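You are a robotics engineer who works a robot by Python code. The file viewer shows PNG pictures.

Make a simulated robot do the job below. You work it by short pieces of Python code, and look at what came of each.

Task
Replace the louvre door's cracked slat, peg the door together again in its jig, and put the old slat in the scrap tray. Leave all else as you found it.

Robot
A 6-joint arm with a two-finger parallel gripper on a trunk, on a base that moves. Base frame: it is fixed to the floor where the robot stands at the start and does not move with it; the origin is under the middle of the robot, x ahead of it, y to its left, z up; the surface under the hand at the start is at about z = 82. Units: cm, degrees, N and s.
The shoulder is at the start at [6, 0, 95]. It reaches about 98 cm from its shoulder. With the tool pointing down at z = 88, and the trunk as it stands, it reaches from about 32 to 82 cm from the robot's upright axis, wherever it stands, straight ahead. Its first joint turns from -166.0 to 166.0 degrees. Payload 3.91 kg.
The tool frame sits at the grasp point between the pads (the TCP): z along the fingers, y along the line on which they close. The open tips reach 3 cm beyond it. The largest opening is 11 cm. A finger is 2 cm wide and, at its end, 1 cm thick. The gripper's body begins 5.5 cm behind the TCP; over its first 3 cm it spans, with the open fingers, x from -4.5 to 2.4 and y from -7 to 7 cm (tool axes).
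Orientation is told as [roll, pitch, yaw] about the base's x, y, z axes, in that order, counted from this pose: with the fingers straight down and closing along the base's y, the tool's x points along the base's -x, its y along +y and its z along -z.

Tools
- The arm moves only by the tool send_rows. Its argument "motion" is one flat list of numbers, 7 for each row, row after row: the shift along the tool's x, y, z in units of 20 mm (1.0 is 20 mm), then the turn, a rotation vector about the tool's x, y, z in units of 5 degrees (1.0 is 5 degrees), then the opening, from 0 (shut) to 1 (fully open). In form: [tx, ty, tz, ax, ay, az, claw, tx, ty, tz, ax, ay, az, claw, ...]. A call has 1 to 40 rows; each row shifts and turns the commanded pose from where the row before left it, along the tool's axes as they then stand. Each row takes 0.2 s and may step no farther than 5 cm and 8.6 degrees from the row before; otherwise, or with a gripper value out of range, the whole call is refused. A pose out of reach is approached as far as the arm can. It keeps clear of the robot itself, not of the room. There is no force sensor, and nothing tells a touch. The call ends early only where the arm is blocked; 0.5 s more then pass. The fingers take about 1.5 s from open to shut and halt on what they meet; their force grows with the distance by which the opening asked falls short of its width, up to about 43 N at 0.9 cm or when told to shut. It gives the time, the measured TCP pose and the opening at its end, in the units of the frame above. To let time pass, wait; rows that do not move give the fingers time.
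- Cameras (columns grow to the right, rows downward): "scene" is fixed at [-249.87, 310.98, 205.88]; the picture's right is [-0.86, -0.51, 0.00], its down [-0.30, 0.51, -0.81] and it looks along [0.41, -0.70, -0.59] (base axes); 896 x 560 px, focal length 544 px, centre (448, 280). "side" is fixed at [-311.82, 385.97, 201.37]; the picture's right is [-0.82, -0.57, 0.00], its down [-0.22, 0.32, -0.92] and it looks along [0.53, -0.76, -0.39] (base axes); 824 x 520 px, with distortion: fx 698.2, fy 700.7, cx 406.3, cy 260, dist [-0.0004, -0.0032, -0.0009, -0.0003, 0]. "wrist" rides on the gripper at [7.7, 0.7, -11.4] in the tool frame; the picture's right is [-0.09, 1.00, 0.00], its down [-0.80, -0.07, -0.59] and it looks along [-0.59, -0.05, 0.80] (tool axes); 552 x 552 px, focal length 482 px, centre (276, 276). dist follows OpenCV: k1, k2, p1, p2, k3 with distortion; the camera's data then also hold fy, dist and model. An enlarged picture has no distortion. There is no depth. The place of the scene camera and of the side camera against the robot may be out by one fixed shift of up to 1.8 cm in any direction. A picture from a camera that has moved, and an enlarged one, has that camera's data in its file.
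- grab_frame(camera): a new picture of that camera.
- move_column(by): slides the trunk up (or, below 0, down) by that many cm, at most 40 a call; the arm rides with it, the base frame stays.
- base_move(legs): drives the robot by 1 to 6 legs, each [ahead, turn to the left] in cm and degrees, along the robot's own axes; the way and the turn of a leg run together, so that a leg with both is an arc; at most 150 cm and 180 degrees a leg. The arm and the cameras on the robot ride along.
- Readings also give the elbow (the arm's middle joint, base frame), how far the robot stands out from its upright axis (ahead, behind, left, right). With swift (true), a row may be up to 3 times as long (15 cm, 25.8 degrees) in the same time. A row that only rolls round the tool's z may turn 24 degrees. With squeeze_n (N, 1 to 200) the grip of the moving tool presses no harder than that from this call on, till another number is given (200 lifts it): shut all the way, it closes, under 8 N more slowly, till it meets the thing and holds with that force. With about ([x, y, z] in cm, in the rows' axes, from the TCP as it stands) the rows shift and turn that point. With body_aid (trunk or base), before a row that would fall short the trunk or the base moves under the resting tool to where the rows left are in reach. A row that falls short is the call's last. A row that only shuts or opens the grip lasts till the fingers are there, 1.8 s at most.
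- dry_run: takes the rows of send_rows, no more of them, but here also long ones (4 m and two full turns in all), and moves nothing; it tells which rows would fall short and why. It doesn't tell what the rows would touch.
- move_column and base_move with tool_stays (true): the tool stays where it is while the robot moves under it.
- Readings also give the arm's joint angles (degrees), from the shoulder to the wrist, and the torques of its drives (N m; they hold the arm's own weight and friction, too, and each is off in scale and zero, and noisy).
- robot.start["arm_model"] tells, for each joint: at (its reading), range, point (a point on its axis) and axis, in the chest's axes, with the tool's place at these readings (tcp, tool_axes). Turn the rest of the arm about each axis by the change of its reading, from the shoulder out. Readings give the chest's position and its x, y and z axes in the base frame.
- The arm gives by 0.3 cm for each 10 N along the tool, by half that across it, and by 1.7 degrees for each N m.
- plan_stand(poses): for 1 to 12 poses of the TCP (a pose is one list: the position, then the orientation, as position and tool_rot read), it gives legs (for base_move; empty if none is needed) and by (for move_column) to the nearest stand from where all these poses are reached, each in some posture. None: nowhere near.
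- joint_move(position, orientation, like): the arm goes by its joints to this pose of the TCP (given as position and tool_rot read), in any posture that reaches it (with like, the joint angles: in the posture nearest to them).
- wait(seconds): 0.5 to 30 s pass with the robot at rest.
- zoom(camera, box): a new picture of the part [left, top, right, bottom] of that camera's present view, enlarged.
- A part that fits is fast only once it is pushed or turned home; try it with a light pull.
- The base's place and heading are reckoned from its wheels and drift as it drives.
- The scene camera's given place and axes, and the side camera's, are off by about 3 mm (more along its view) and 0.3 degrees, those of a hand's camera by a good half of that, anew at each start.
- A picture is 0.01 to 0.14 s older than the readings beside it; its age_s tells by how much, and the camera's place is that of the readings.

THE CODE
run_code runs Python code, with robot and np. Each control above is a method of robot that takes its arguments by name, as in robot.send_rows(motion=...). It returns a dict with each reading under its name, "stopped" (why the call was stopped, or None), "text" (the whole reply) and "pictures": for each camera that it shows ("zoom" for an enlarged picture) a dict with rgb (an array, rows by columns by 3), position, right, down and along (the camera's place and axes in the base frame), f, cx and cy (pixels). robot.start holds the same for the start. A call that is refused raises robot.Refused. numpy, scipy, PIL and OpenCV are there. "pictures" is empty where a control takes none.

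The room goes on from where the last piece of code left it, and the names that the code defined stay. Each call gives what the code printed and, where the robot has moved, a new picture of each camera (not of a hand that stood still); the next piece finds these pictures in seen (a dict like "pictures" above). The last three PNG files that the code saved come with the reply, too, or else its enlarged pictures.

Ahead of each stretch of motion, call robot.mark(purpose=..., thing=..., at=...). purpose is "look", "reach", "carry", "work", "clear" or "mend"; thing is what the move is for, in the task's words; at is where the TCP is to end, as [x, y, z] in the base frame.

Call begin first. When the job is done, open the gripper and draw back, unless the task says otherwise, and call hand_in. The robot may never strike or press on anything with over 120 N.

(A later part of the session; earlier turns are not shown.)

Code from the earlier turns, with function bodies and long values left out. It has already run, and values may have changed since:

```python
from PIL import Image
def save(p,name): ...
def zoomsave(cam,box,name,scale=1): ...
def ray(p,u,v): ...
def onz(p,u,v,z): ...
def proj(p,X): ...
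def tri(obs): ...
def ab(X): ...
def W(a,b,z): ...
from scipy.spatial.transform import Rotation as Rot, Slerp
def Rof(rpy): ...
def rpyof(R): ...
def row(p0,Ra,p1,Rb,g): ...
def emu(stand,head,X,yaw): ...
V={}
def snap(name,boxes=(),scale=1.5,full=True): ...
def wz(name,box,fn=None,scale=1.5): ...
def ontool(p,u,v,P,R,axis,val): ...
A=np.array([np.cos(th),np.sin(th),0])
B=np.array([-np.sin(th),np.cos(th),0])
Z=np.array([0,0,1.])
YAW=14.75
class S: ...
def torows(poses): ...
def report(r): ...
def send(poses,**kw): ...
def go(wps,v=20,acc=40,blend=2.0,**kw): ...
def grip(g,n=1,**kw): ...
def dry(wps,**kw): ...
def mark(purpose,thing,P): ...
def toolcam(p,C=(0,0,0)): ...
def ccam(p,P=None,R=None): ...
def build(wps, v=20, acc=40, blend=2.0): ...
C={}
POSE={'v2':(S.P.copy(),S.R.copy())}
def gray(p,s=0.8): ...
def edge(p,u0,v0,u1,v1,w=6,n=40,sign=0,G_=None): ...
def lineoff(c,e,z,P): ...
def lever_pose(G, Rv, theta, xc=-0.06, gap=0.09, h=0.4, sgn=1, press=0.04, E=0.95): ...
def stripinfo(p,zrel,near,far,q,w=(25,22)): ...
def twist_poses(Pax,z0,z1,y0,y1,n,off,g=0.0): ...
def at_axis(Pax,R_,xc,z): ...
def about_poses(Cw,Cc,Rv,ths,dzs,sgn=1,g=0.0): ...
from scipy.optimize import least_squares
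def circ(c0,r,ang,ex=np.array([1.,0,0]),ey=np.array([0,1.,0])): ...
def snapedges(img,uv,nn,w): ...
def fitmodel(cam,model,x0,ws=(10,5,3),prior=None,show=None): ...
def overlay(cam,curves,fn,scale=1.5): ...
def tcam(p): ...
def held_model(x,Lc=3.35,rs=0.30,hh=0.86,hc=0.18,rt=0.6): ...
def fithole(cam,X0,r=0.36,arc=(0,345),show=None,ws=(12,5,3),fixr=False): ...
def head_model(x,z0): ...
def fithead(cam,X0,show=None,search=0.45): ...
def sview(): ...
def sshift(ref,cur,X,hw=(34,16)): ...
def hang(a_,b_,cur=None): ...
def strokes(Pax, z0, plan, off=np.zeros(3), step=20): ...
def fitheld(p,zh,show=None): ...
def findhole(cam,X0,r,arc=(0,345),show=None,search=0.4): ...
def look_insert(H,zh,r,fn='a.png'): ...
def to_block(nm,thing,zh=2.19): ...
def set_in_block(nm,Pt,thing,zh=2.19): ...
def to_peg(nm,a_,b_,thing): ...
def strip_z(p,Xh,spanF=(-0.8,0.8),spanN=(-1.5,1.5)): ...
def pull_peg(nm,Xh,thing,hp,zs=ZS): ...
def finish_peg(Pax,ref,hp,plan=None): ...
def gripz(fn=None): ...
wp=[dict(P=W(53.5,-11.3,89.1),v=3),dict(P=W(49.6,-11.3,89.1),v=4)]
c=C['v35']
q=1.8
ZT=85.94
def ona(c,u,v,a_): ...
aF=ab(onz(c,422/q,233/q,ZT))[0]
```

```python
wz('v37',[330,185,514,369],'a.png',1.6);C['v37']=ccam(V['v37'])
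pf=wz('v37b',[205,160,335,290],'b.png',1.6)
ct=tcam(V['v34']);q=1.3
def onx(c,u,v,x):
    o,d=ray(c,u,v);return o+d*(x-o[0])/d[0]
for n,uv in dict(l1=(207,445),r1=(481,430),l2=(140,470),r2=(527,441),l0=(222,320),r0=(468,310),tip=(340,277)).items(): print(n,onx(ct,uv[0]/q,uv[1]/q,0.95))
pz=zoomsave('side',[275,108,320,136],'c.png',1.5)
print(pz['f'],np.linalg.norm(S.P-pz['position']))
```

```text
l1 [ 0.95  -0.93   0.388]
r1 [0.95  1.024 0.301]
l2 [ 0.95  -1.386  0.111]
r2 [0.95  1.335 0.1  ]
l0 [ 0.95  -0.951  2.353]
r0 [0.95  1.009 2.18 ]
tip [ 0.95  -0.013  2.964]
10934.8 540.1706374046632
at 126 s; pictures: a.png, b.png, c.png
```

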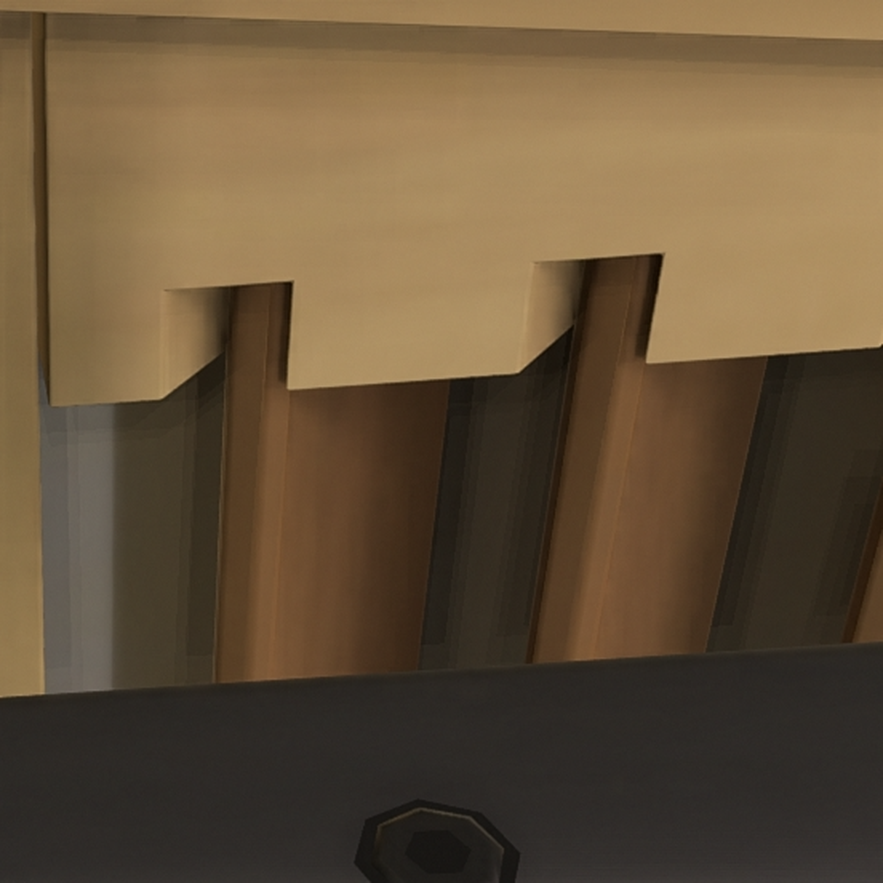

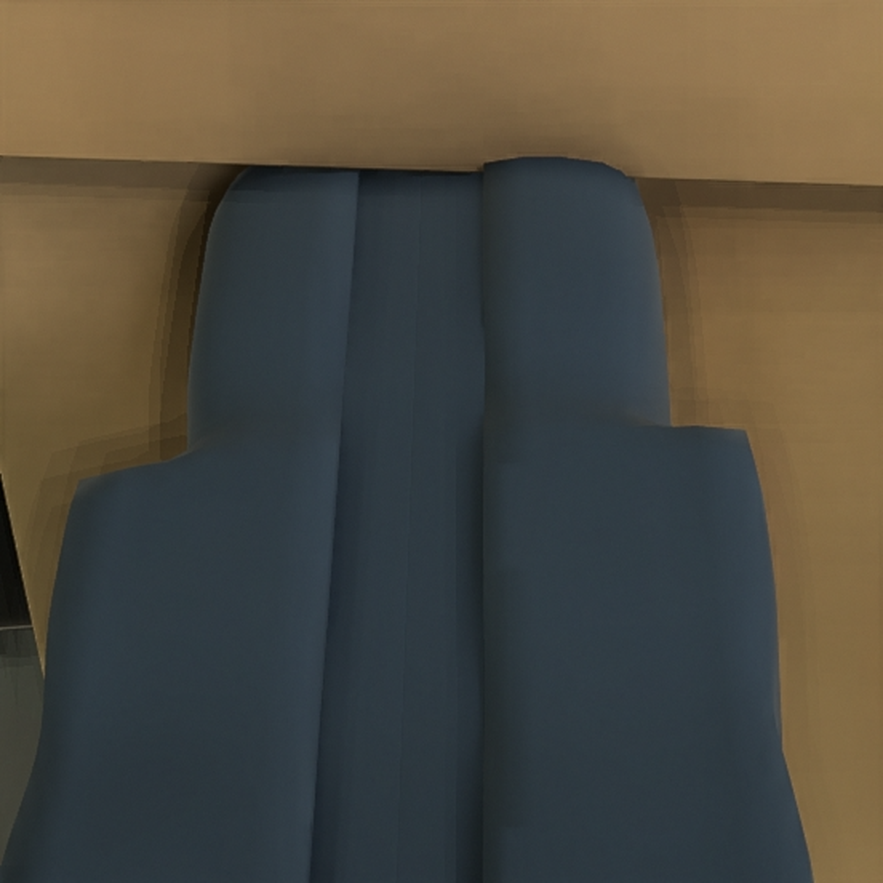

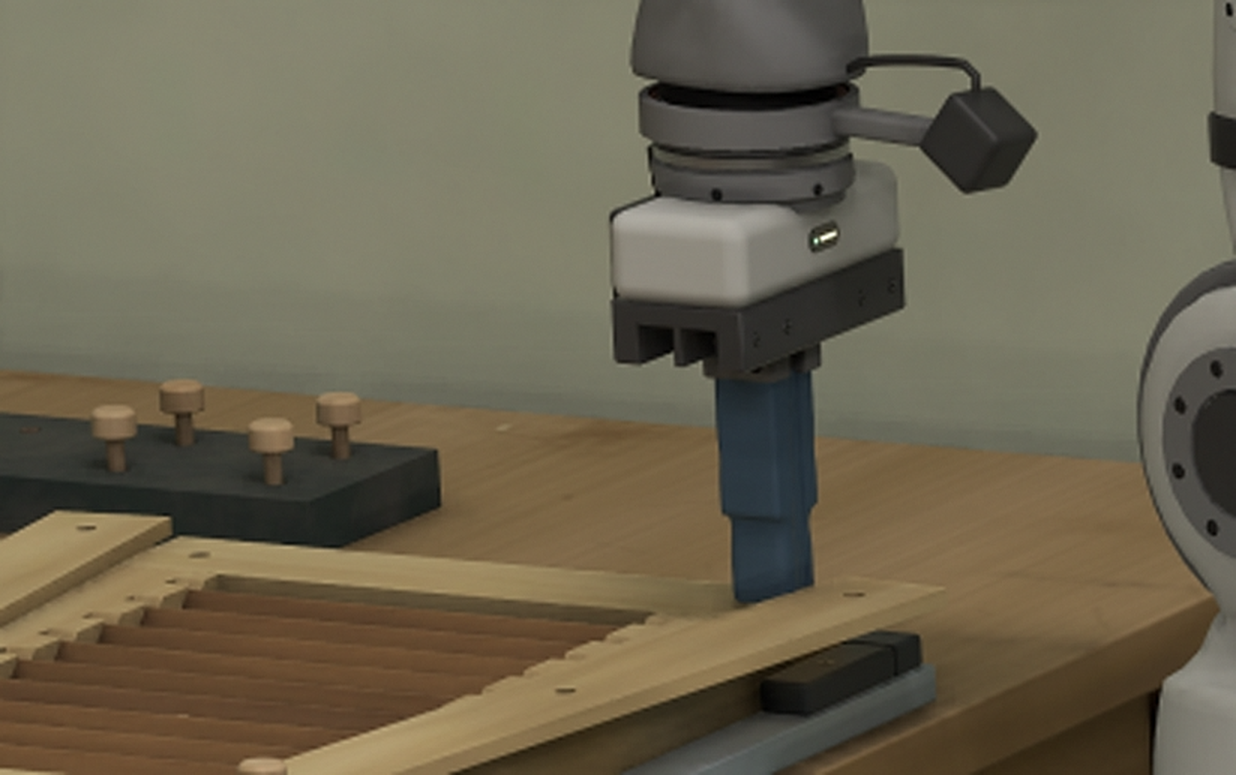

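```python
c=C['v37'];q=1.6
for z in (85.94,86.04):
    print(z,[ (n,ab(onz(c,uv[0]/q,uv[1]/q,z))[:2].round(3).tolist()) for n,uv in dict(sh=(50,405),m1a=(162,399),m1b=(287,389),m1c=(165,290),m1d=(294,281),m2a=(520,373),m2b=(646,363),m2d=(665,252)).items()])
c=C['s1'];q=1.8
print('cracked',ona(c,700/q,677/q,68.40),ona(c,735/q,660/q,68.40),ona(c,400/q,812/q,68.40))
U=(B-Z)/np.sqrt(2);N=(B+Z)/np.sqrt(2);RS=Rof([45,0,YAW]);print(RS[:,2],U,RS[:,1],N)
top=W(56.0,6.12,85.62)
GS=top+U*0.9-U*3
PRE=GS-U*3.6
wp=[dict(P=W(50.2,-11.2,90.2),v=6,blend=0.6),dict(P=W(51.5,-10,93),R=Rof([5,0,YAW]),g=0.9/11,blend=2),dict(P=PRE-U*3,R=RS,blend=2),dict(P=PRE,v=6)]
dry(wp,v=20,acc=25)
print(ab(GS),ab(PRE))
mark('reach','cracked slat',GS)
go(wp,v=20,acc=25)
V['f38']=robot.grab_frame(camera='wrist')['pictures']['wrist'];C['f38']=ccam(V['f38'])
wz('v38',[170,0,400,230],'a.png',2);C['v38']=ccam(V['v38'])
```

```text
85.94 [('sh', [52.501, -8.987]), ('m1a', [52.52, -8.131]), ('m1b', [52.51, -7.181]), ('m1c', [51.523, -8.128]), ('m1d', [51.528, -7.18]), ('m2a', [52.517, -5.424]), ('m2b', [52.507, -4.483]), ('m2d', [51.515, -4.487])]
86.04 [('sh', [52.428, -8.997]), ('m1a', [52.447, -8.147]), ('m1b', [52.437, -7.204]), ('m1c', [51.457, -8.144]), ('m1d', [51.462, -7.203]), ('m2a', [52.443, -5.459]), ('m2b', [52.434, -4.524]), ('m2d', [51.448, -4.528])]
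cracked [68.4    8.23  84.138] [68.4    8.451 83.898] [68.4    6.515 85.86 ]
[-0.18   0.684 -0.707] [-0.18   0.684 -0.707] [-0.18   0.684  0.707] [-0.18   0.684  0.707]
13 rows every row is in reach
[56.     4.635 87.105] [56.     2.089 89.651]
t 128.9 cmd [56.     2.089 89.651] meas [56.026  2.239 89.53 ] d [ 0.026  0.15  -0.121] rot [45.0, -0.1, 14.8] w 1.01 stop None chest z 94.98 tq [1.39, -9.12, 0.03, -3.17, 0.68, 0.74, 0.06]
at 129 s; pictures: scene, wrist, side, a.png
```

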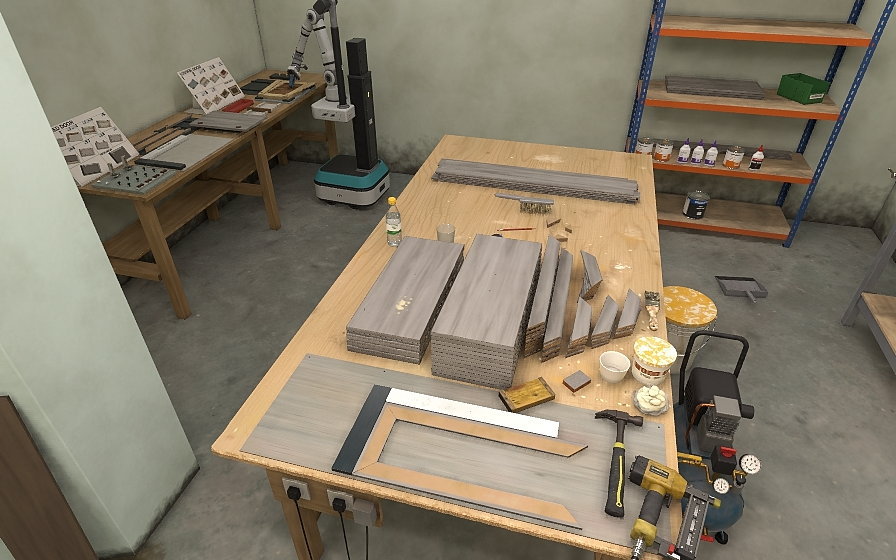

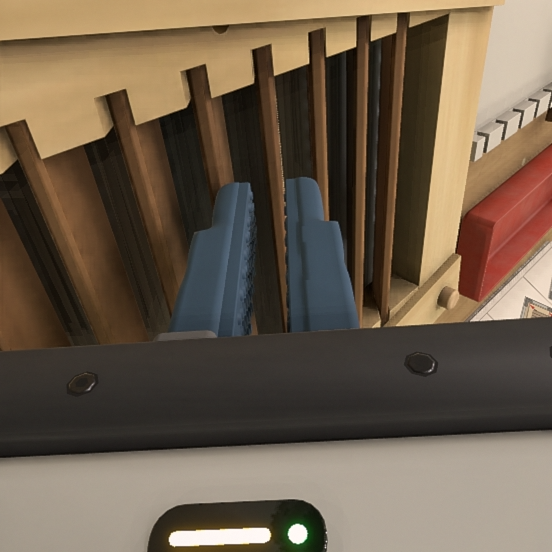

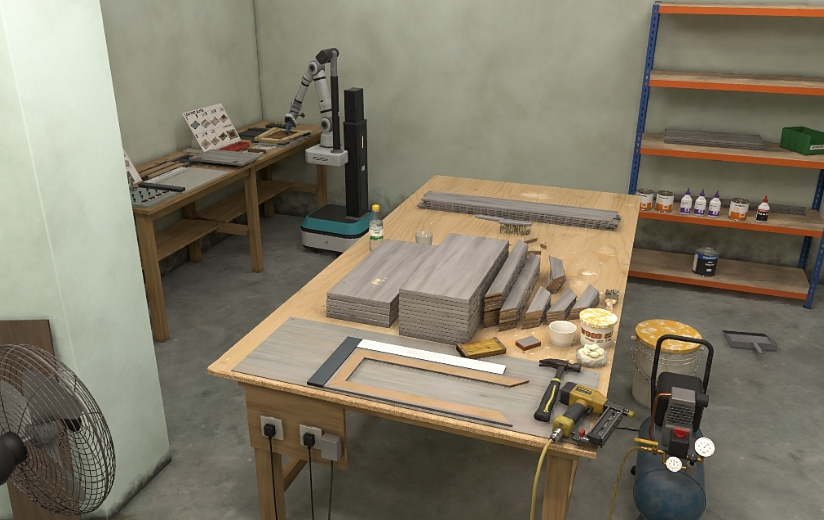

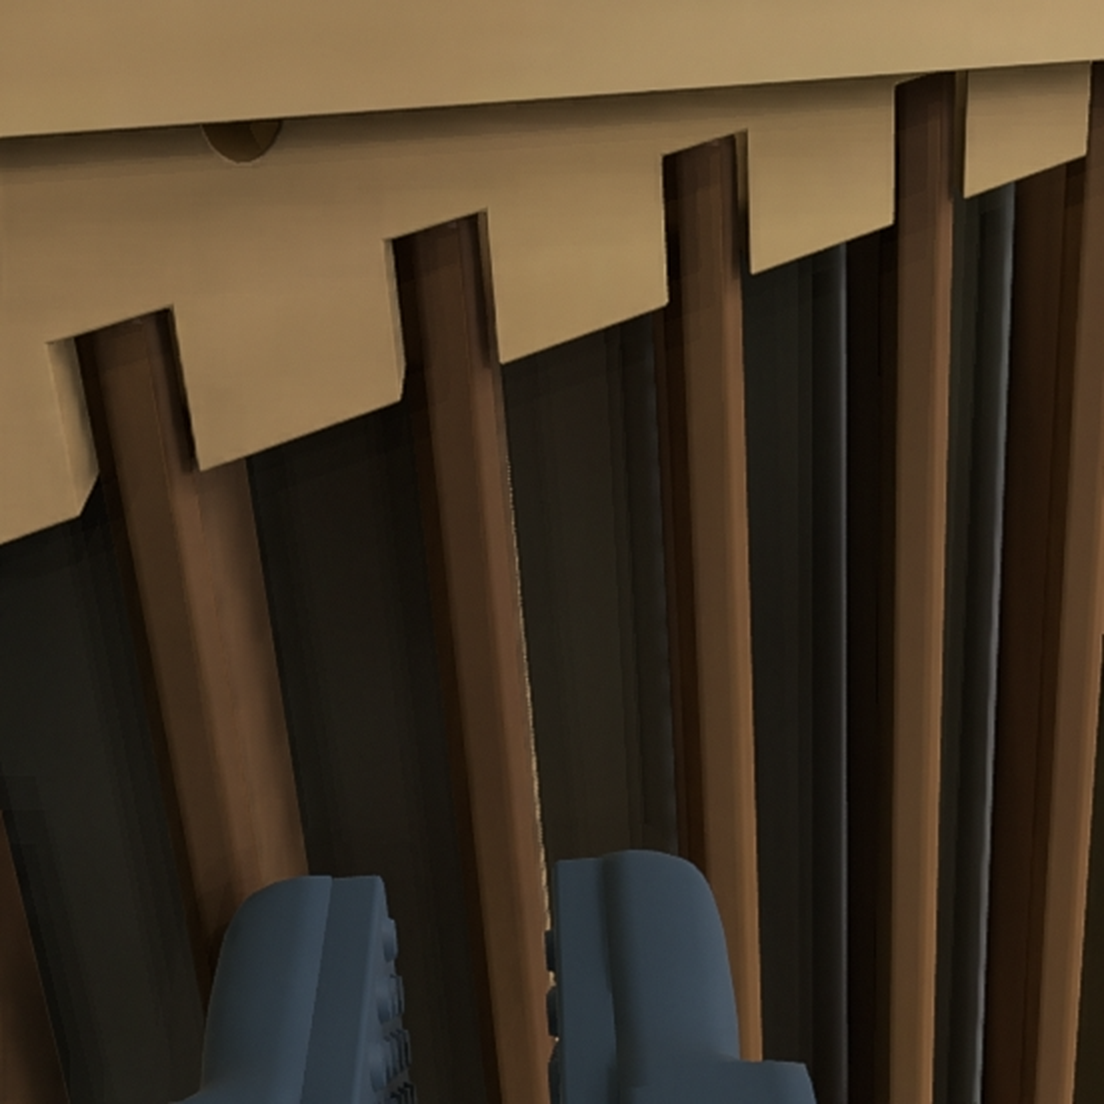

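```python
c=C['v38'];q=2
M=dict(m5a=(78,516),m5b=(199,471),m5c=(47,342),m5d=(174,303),m6a=(401,399),m6b=(501,364),m6c=(385,240),m6d=(487,208),m7a=(667,303),m7b=(750,274),m7c=(661,155),m7d=(747,129),m8a=(893,223),m8b=(964,198))
for z in (85.94,86.1):
    print(z,{n:ab(onz(c,uv[0]/q,uv[1]/q,z))[:2].round(3).tolist() for n,uv in M.items()})
print('strip edge',ab(onz(c,490/q,108/q,86.6)),ab(onz(c,250/q,121/q,86.6)))
def tpt(c,u,v,zt):
    o,d=ray(c,u,v);return o+d*(zt-o[2])/d[2]
ct=tcam(V['v38'])
p=V['v38']
for nm,seg,zt,sg in (('s6 lower face',(410,430,468,1000),6.0,0),('s6 upper',(503,400,546,900),6.0,0),('s5 upper',(205,500,262,860),4.1,0),('s7 lower',(668,330,680,830),7.9,0)):
    e=edge(p,*(np.array(seg)/q),w=5);print(nm,tpt(ct,*e[0],zt),tpt(ct,*e[1],zt),e[2])
im=np.asarray(p['rgb']).astype(float);im=np.clip((im/255)**0.6*330,0,255).astype(np.uint8);Image.fromarray(im).resize((1104,1104),Image.BICUBIC).save('a.png')
```

```text
85.94 {'m5a': [52.56, 2.746], 'm5b': [52.548, 3.705], 'm5c': [51.552, 2.769], 'm5d': [51.549, 3.725], 'm6a': [52.546, 5.465], 'm6b': [52.549, 6.421], 'm6c': [51.554, 5.48], 'm6d': [51.548, 6.416], 'm7a': [52.535, 8.155], 'm7b': [52.538, 9.097], 'm7c': [51.546, 8.162], 'm7d': [51.546, 9.104], 'm8a': [52.535, 10.858], 'm8b': [52.536, 11.804]}
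86.1 {'m5a': [52.506, 2.642], 'm5b': [52.494, 3.588], 'm5c': [51.511, 2.664], 'm5d': [51.508, 3.608], 'm6a': [52.492, 5.325], 'm6b': [52.495, 6.268], 'm6c': [51.513, 5.34], 'm6d': [51.506, 6.264], 'm7a': [52.481, 7.98], 'm7b': [52.483, 8.91], 'm7c': [51.504, 7.987], 'm7d': [51.504, 8.916], 'm8a': [52.481, 10.648], 'm8b': [52.482, 11.581]}
strip edge [50.822  5.888 86.6  ] [50.561  3.982 86.6  ]
s6 lower face [ 2.98  -0.246  6.   ] [-1.672 -0.302  6.   ] 0.5538083419613485
s6 upper [3.127 0.428 6.   ] [-0.811  0.441  6.   ] 0.21654833807127122
s5 upper [ 3.173 -1.509  4.1  ] [ 0.615 -1.539  4.1  ] 3.284061633050762
s7 lower [3.041 1.686 7.9  ] [-1.164  1.558  7.9  ] 1.1794303003507427
at 129 s; pictures: a.png
```

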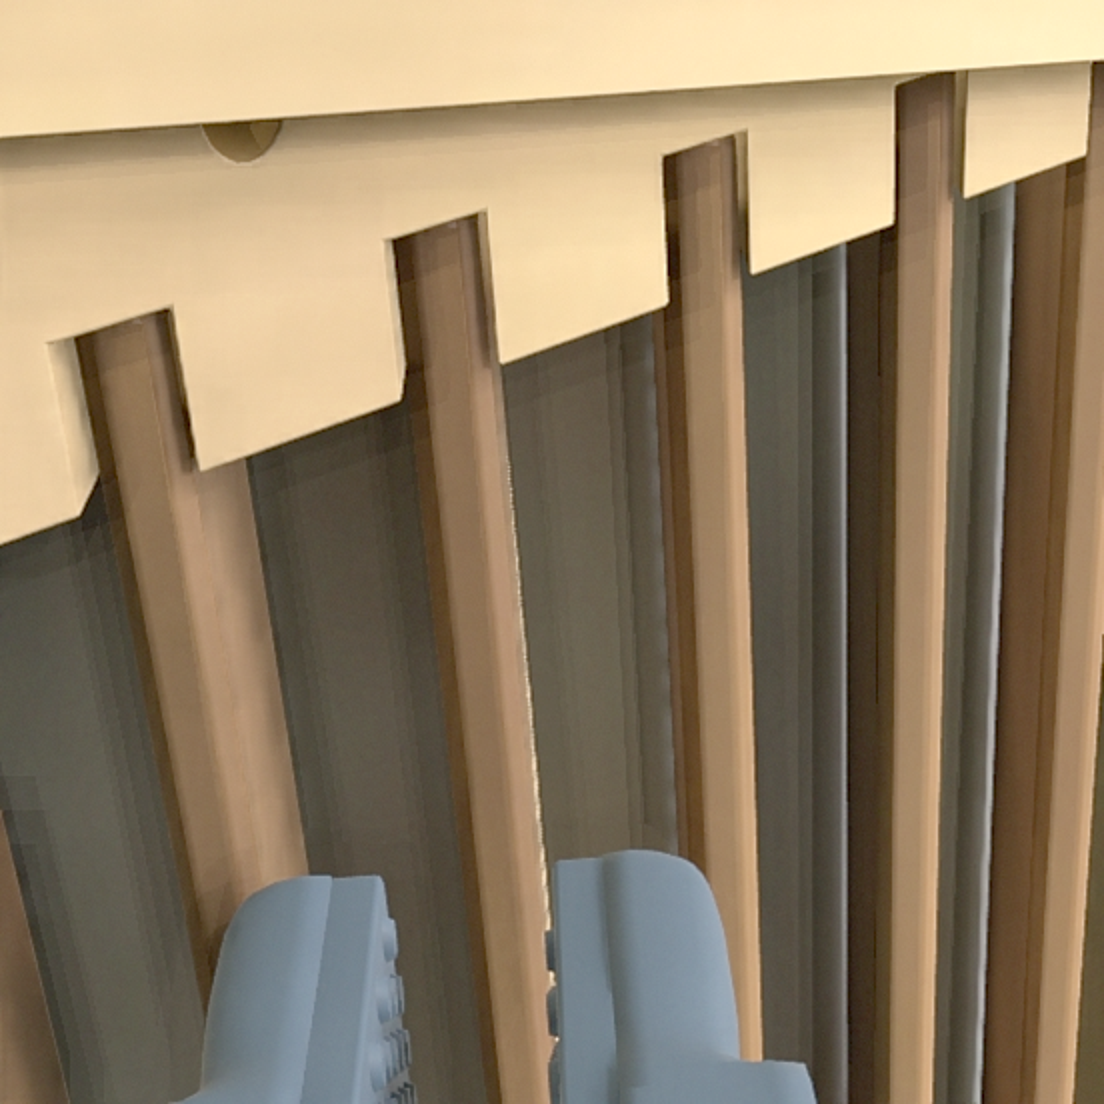

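```python
GS=S.P+N*0.13+U*3.5
mark('reach','cracked slat',GS)
go([dict(P=S.P+N*0.13+U*0.5,v=2),dict(P=GS,v=2.5)],blend=0.2)
wz('v39',[160,0,400,240],'a.png',2);C['v39']=ccam(V['v39'])
im=np.asarray(V['v39']['rgb']).astype(float);im=np.clip((im/255)**0.7*300,0,255).astype(np.uint8);Image.fromarray(im).resize((1104,1104),Image.BICUBIC).save('a.png')
zoomsave('scene',[262,72,307,100],'b.png',1.2)
```

```text
t 130.9 cmd [56.     4.656 87.268] meas [56.286  4.797 87.2  ] d [ 0.286  0.141 -0.068] rot [45.0, -0.1, 14.8] w 1.01 stop None chest z 94.97 tq [1.14, -9.24, -0.17, -2.97, 0.67, 0.7, 0.03]
at 131 s; pictures: scene, wrist, side, a.png, b.png
```

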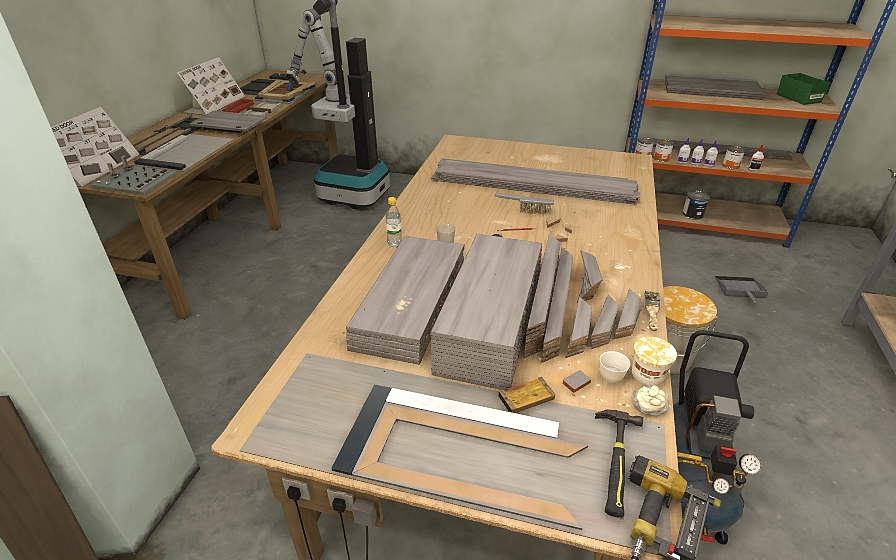

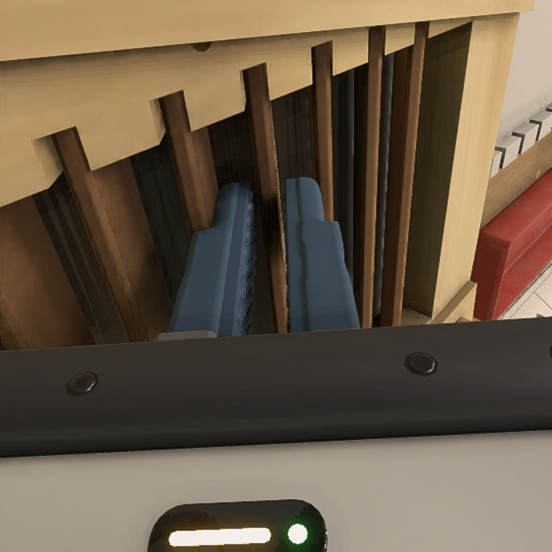

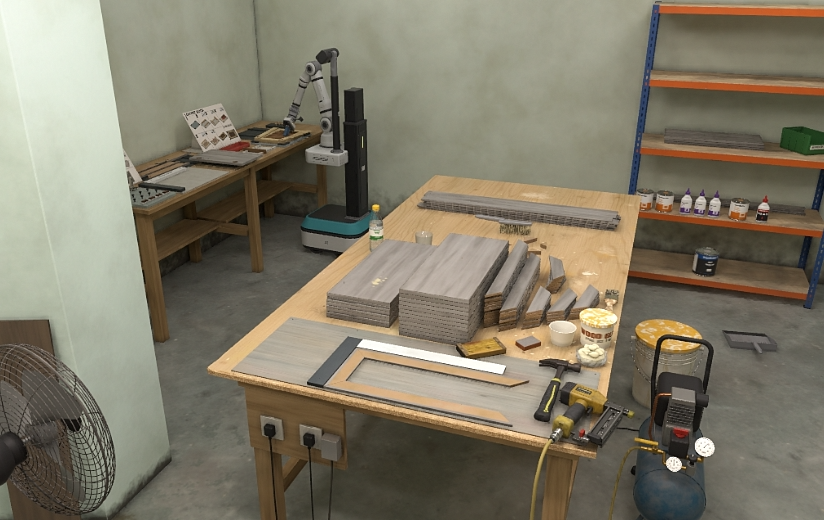

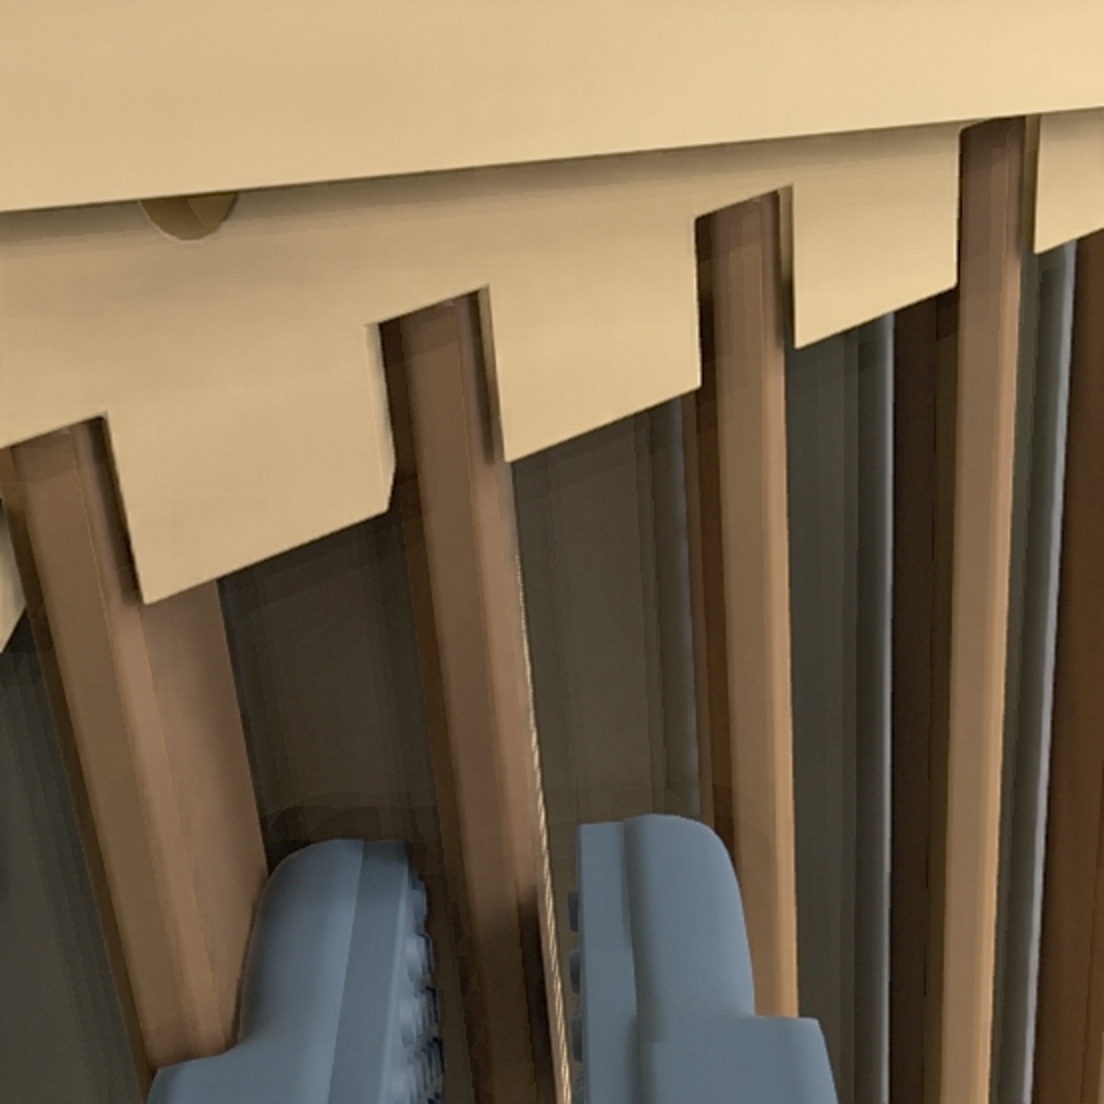

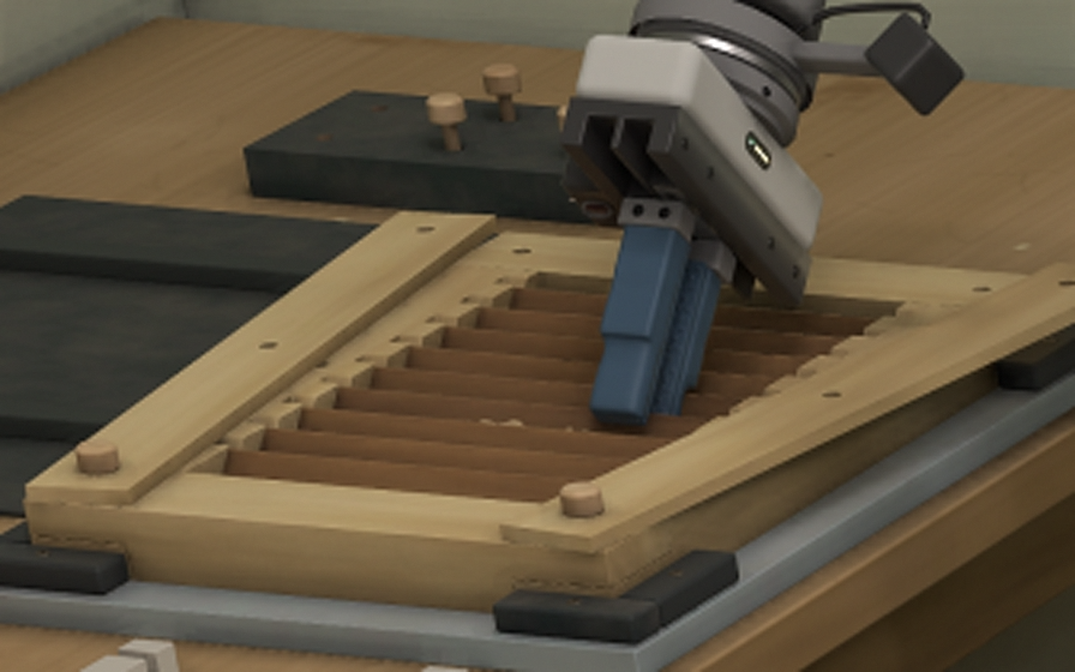

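```python
c=C['v39'];q=2
M=dict(m5b=(143,604),m5d=(107,412),m6a=(387,510),m6b=(509,462),m6c=(364,325),m6d=(488,285),m7a=(700,386),m7b=(795,349),m7c=(695,218),m7d=(793,183),m8a=(955,287),m8b=(1035,254))
for z in (85.94,86.02):
    print(z,{n:ab(onz(c,uv[0]/q,uv[1]/q,z))[:2].round(3).tolist() for n,uv in M.items()})
ct=tcam(V['v39'])
m6=[S.R.T@(onz(c,M[n][0]/q,M[n][1]/q,86.0)-S.P) for n in ('m6a','m6b','m6c','m6d')];print(np.array(m6))
yc=np.mean([m[1] for m in m6])-0.02;print(yc)
GS2=S.P+N*np.clip(yc,-0.08,0.08)
mark('work','cracked slat',GS2-U*4.5)
send([(GS2,RS,0.0)]*4,squeeze_n=22)
wz('v40',[160,0,400,240],None);C['v40']=ccam(V['v40'])
go([dict(P=GS2-U*1.5,v=2)])
wz('v41',[160,0,400,240],None);C['v41']=ccam(V['v41'])
def bright(p,fn,sz=900):
    im=np.asarray(p['rgb']).astype(float);im=np.clip((im/255)**0.7*300,0,255).astype(np.uint8);Image.fromarray(im).resize((sz,int(sz*im.shape[0]/im.shape[1])),Image.BICUBIC).save(fn)
bright(V['v41'],'a.png')
zoomsave('scene',[262,72,307,100],'b.png',1.2)
```

```text
85.94 {'m5b': [52.323, 3.763], 'm5d': [51.336, 3.774], 'm6a': [52.33, 5.514], 'm6b': [52.328, 6.5], 'm6c': [51.324, 5.518], 'm6d': [51.328, 6.465], 'm7a': [52.32, 8.216], 'm7b': [52.321, 9.161], 'm7c': [51.334, 8.235], 'm7d': [51.318, 9.17], 'm8a': [52.324, 10.913], 'm8b': [52.312, 11.874]}
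86.02 {'m5b': [52.291, 3.711], 'm5d': [51.311, 3.722], 'm6a': [52.298, 5.448], 'm6b': [52.296, 6.425], 'm6c': [51.3, 5.452], 'm6d': [51.304, 6.391], 'm7a': [52.288, 8.128], 'm7b': [52.289, 9.065], 'm7c': [51.31, 8.147], 'm7d': [51.294, 9.074], 'm8a': [52.292, 10.803], 'm8b': [52.28, 11.757]}
[[ 3.694 -0.325  1.468]
 [ 3.696  0.368  2.16 ]
 [ 4.694 -0.322  1.47 ]
 [ 4.69   0.343  2.136]]
-0.003982032945335511
t 132.5 cmd [56.     4.653 87.265] meas [56.286  4.797 87.18 ] d [ 0.286  0.144 -0.085] rot [45.1, -0.2, 14.6] w 0.5 stop None chest z 94.97 tq [1.23, -8.97, -0.12, -2.82, 0.6, 0.63, 0.03]
t 133.8 cmd [56.     3.593 88.325] meas [56.157  3.601 88.21 ] d [ 0.157  0.008 -0.115] rot [45.0, -0.1, 14.8] w 0.5 stop None chest z 94.97 tq [1.26, -9.86, -0.09, -3.64, 0.85, 1.18, 0.09]
at 134 s; pictures: scene, wrist, side, a.png, b.png
```

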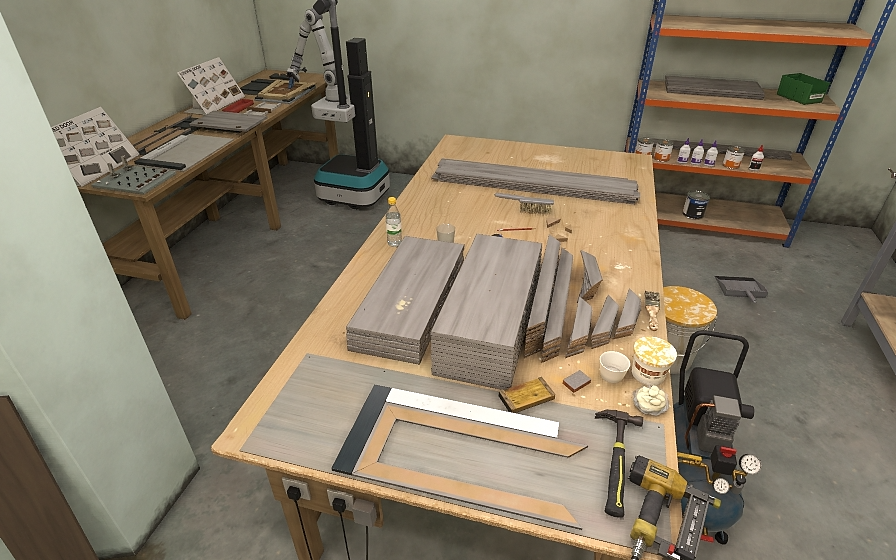

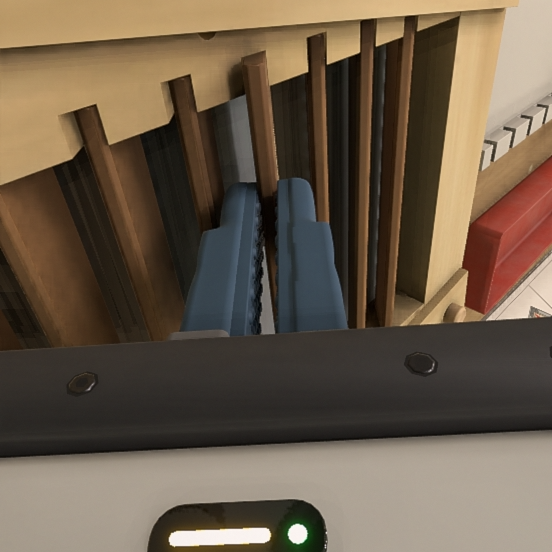

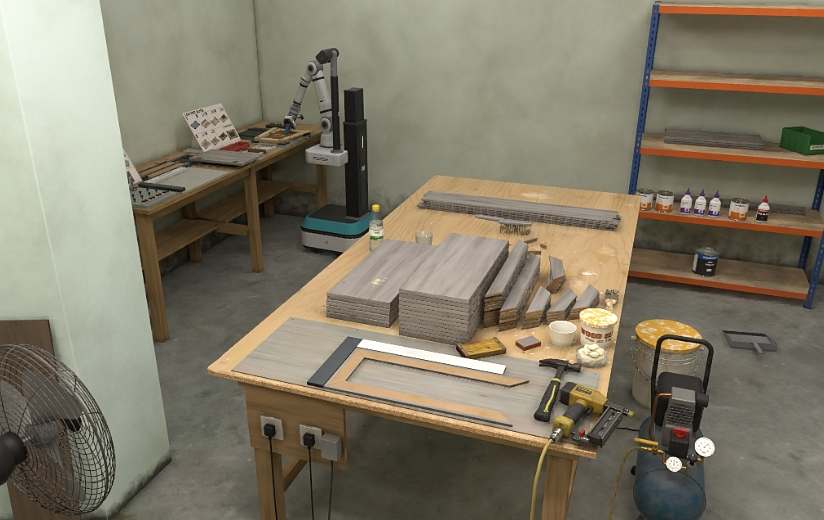

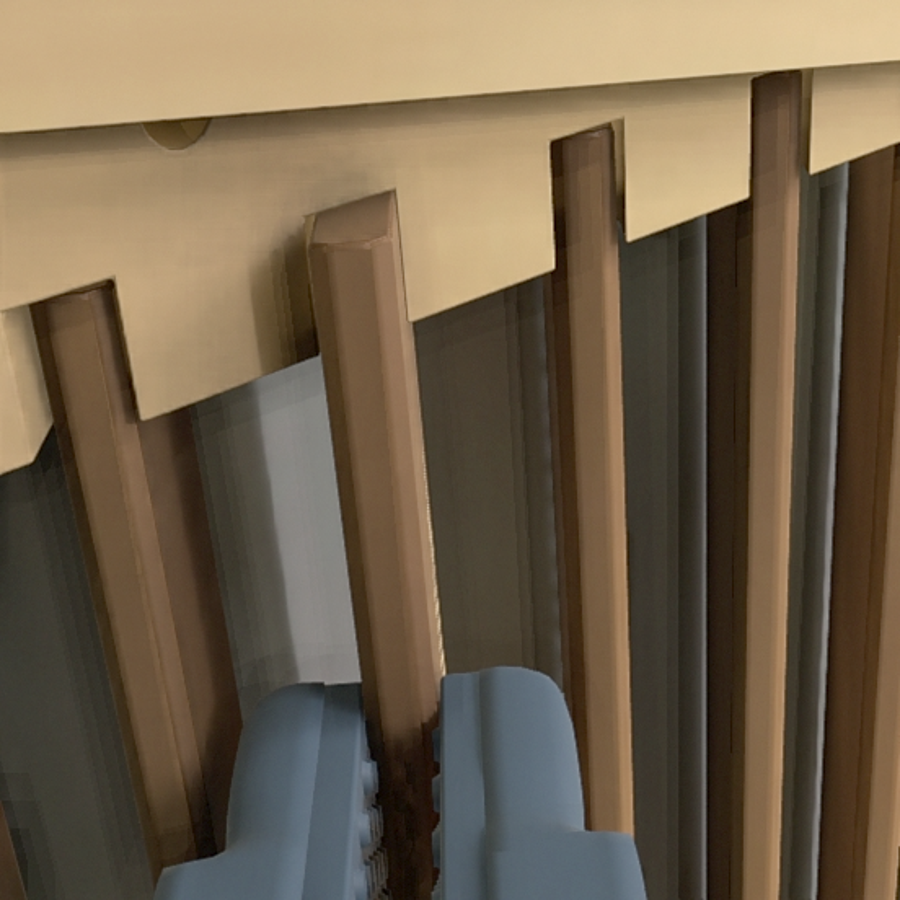

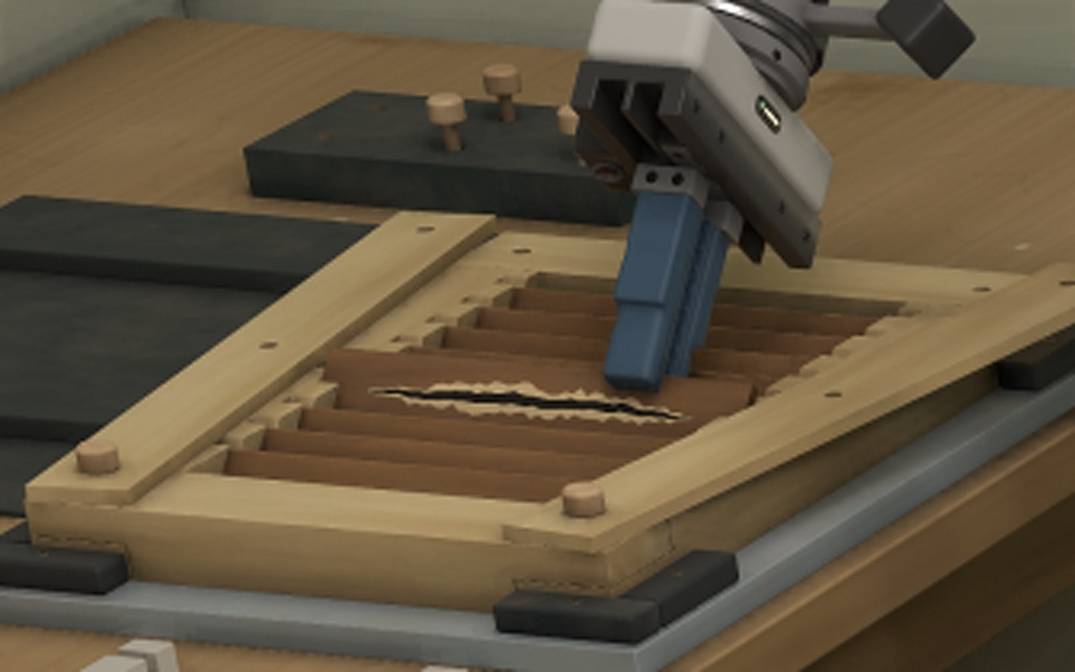

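```python
go([dict(P=GS2-U*3.8,v=4)])
wz('v42',[160,0,400,240],None);C['v42']=ccam(V['v42']);POSE['v42']=(S.P.copy(),S.R.copy())
RT=Rof([35,0,YAW-90])
TT=W(74.3,46.5,86.7)
wp=[dict(P=GS2-U*6+Z*0.6,v=10,blend=1.2),dict(P=W(58,4,96),R=Rof([43,0,YAW-5]),blend=3),dict(P=W(71.5,42,96),R=RT,blend=3),dict(P=W(73.8,46.5,91.5),v=10)]
dry(wp,v=24,acc=25)
print(robot.dry_run(motion=[float(x) for x in row(S.P,S.R,TT,RT,0)])['text'])
```

```text
t 135.1 cmd [56.     1.966 89.952] meas [56.236  2.091 90.11 ] d [0.236 0.125 0.158] rot [44.9, -0.1, 14.7] w 0.5 stop None chest z 94.98 tq [1.45, -8.82, 0.04, -3.73, 0.59, 0.83, 0.05]
20 rows every row is in reach
would fall short: row 1 (row 1: joint 4 at its end (1 is at the shoulder); short by 18.6 cm and 36.0 degrees; another posture of the arm reaches the last pose; with body_aid the robot looks for a place from which the rows are in reach)
at 135 s; pictures: scene, wrist, side, 259_zoom.png
```

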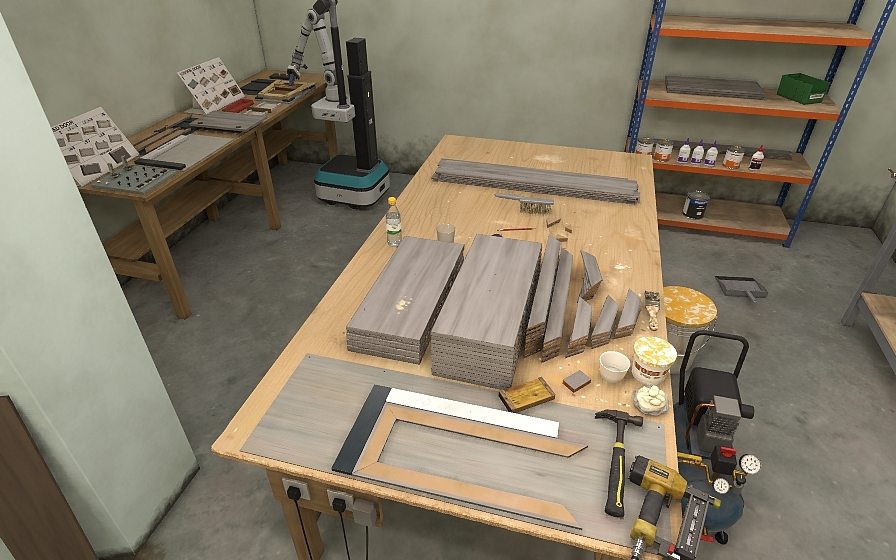

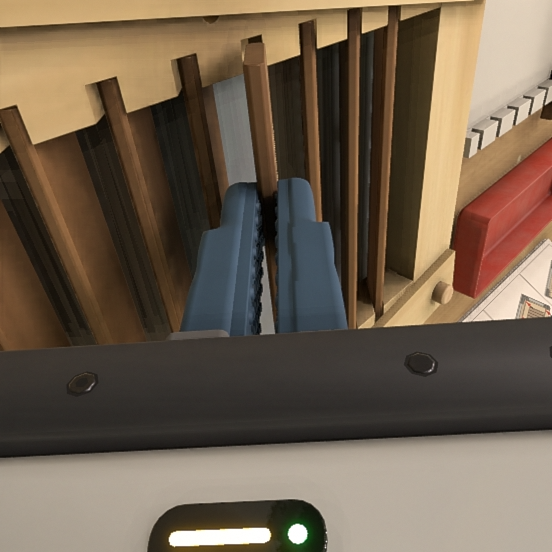

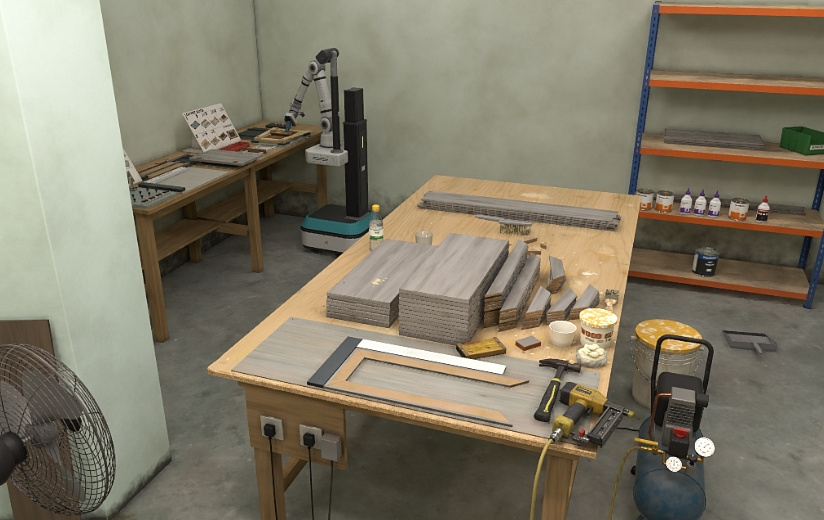

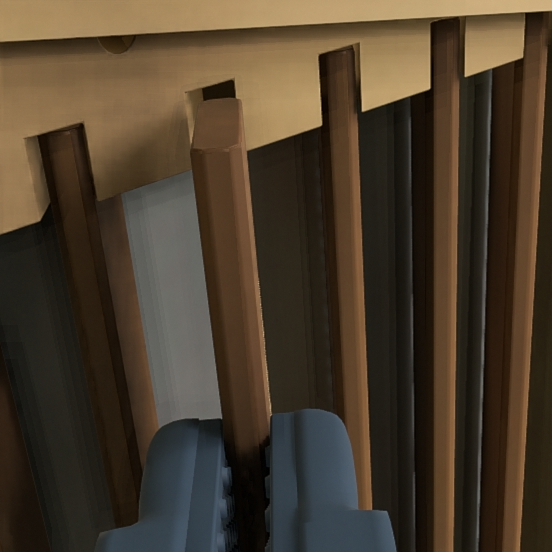

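```python
AM=robot.start['arm_model']
def fk(qd):
    Rr=np.eye(3);t=np.zeros(3)
    for i in range(7):
        ax=np.array(AM['axis'][i]);
        if np.linalg.norm(ax)<0.5: continue
        pt=np.array(AM['point'][i]);Ri=Rot.from_rotvec(ax/np.linalg.norm(ax)*np.radians(qd[i]-AM['at'][i])).as_matrix()
        t=t+Rr@(pt-Ri@pt);Rr=Rr@Ri
    P_=Rr@np.array(AM['tcp'])+t;R_=Rr@np.array(AM['tool_axes']).T
    CA=np.array(S.last['chest axes']).T
    return CA@P_+np.array(S.last['chest position']),CA@R_
IDX=[0,1,3,4,5,6]
def ik(P_,R_,q0):
    def f(x):
        qq=np.zeros(7);qq[IDX]=x;p_,r_=fk(qq);return np.r_[p_-P_,Rot.from_matrix(R_.T@r_).as_rotvec()*30]
    s_=least_squares(f,np.array(q0)[IDX]);qq=np.zeros(7);qq[IDX]=s_.x;return qq,np.linalg.norm(s_.fun)
def joints(ps,every=1):
    q_=S.last['joint angles']
    for i,(P_,R_,g) in enumerate(ps):
        q_,e=ik(P_,R_,q_)
        if i%every==0 or i==len(ps)-1: print(i,ab(P_).round(1),q_[IDX].round(0),round(e,2))
print(fk(S.last['joint angles'])[0],S.last['position'])
ps=build(wp+[dict(P=TT,v=5)],v=24,acc=25);joints(ps,2);print(robot.dry_run(motion=torows(ps))['text'])
```

```text
[53.826 16.461 90.105] [53.85, 16.34, 90.11]
0 [56.   1.6 90.5] [ 13.   8. 139.  51.  61. -53.] 0.0
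2 [56.6  1.5 93.3] [ 13.   4. 137.  49.  63. -47.] 0.0
4 [58.9  6.5 96. ] [  3.  -1. 136.  55.  56. -32.] 0.0
6 [61.4 13.6 96. ] [-13.  -2. 137.  64.  37. -14.] 0.0
8 [63.9 20.7 96. ] [-29.   2. 133.  60.  17.  14.] 0.0
10 [66.4 27.8 96. ] [-41.   8. 123. -15.  11. 111.] 0.0
12 [69.  34.8 96. ] [-50.  18. 109. -42.  26. 155.] 0.0
14 [71.  40.4 95.9] [-55.  28.  94. -41.  41. 166.] 0.0
16 [72.2 43.4 94.5] [-56.  34.  86. -40.  45. 168.] 0.0
18 [73.5 45.8 92. ] [-57.  39.  81. -40.  45. 169.] 0.0
20 [73.9 46.5 90.2] [-57.  41.  80. -41.  44. 170.] 0.0
22 [74.1 46.5 88.3] [-56.  42.  81. -43.  43. 172.] 0.0
24 [74.3 46.5 86.7] [-56.  44.  81. -44.  42. 173.] 0.0
every row is in reach
at 135 s; pictures: scene, wrist, side
```

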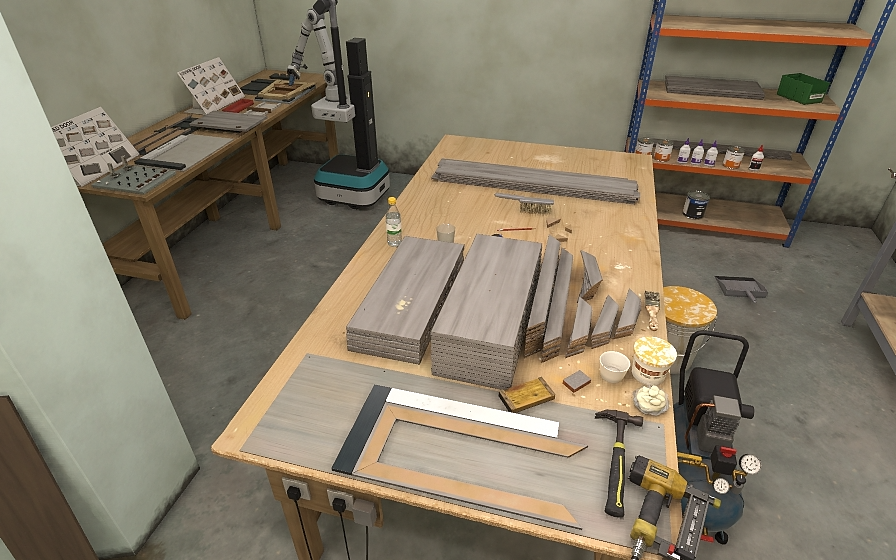

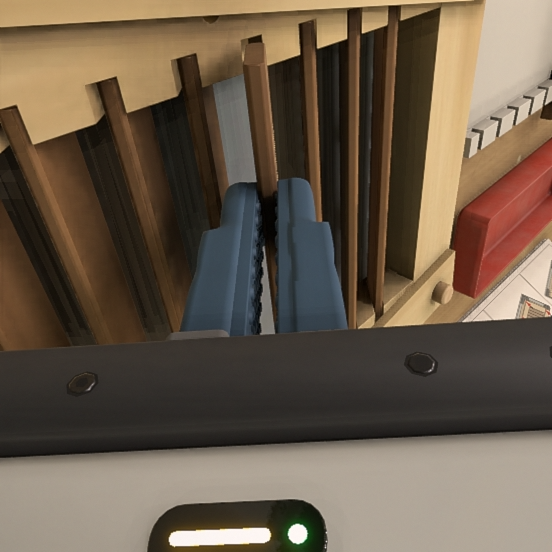

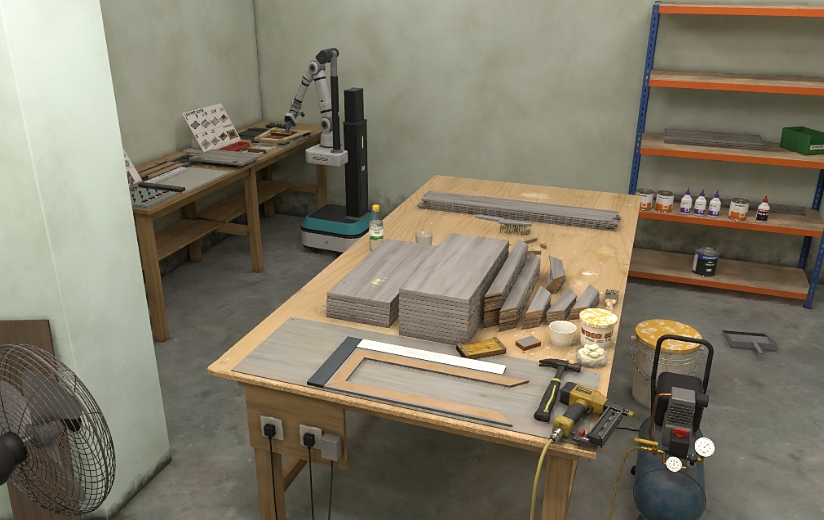

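```python
RT=Rof([-28,0,YAW+90])
TT=W(74.7,37.9,87.0)
wp=[dict(P=GS2-U*6+Z*0.6,v=10,blend=1.2),dict(P=W(58,4,96),R=Rof([38,0,YAW+3]),blend=3),dict(P=W(66,21,96.5),R=Rof([2,0,YAW+48]),blend=5),dict(P=W(73.3,36.5,95.5),R=RT,blend=3),dict(P=W(74.2,37.9,91.5),v=10)]
ps=build(wp,v=24,acc=25);joints(ps,3);print(robot.dry_run(motion=torows(ps))['text'])
slatpts=np.array([[x_,0,z_] for x_ in (4.7,-13.3) for z_ in (2.1,5.1)])
print([round(float(min((P_+slatpts@R_.T)[:,2])),1) for P_,R_,g in ps])
q_=S.last['joint angles'];mn=99
for P_,R_,g in ps: q_,e=ik(P_,R_,q_);mn=min(mn,q_[5])
assert mn>25
mark('carry','cracked slat, to the scrap tray',TT)
send(ps)
V['f43']=robot.grab_frame(camera='wrist')['pictures']['wrist'];C['f43']=ccam(V['f43'])
zoomsave('scene',[205,78,275,122],'b.png',1.3)
```

```text
0 [56.   1.6 90.5] [ 13.   8. 139.  51.  61. -53.] 0.0
3 [57.7  3.4 95.2] [  6.   2. 133.  44.  63. -39.] 0.0
6 [61.  10.3 96.2] [-12.   5. 123.  30.  58. -29.] 0.0
9 [64.3 17.4 96.4] [-27.  11. 111.  12.  58. -21.] 0.0
12 [67.6 24.5 96.3] [-38.  18. 101.  -4.  57. -20.] 0.0
15 [71.  31.6 95.8] [-46.  24.  96. -19.  49. -23.] 0.0
18 [73.3 36.4 94.7] [-49.  28.  92. -30.  43. -25.] 0.0
21 [74.2 37.9 91.5] [-50.  33.  91. -31.  41. -23.] 0.0
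every row is in reach
[86.9, 88.1, 89.5, 91.2, 91.8, 91.5, 91.3, 91.2, 91.1, 91.2, 91.3, 91.3, 91.0, 90.9, 90.8, 90.8, 90.8, 90.9, 90.2, 89.0, 87.6, 87.0]
t 140.0 cmd [74.2 37.9 91.5] meas [74.364 37.916 91.55 ] d [0.164 0.016 0.05 ] rot [-27.8, -0.2, 104.6] w 0.5 stop None chest z 94.98 tq [1.55, -18.0, -0.07, -5.84, -0.09, -0.25, -0.04]
at 140 s; pictures: scene, wrist, side, b.png
```

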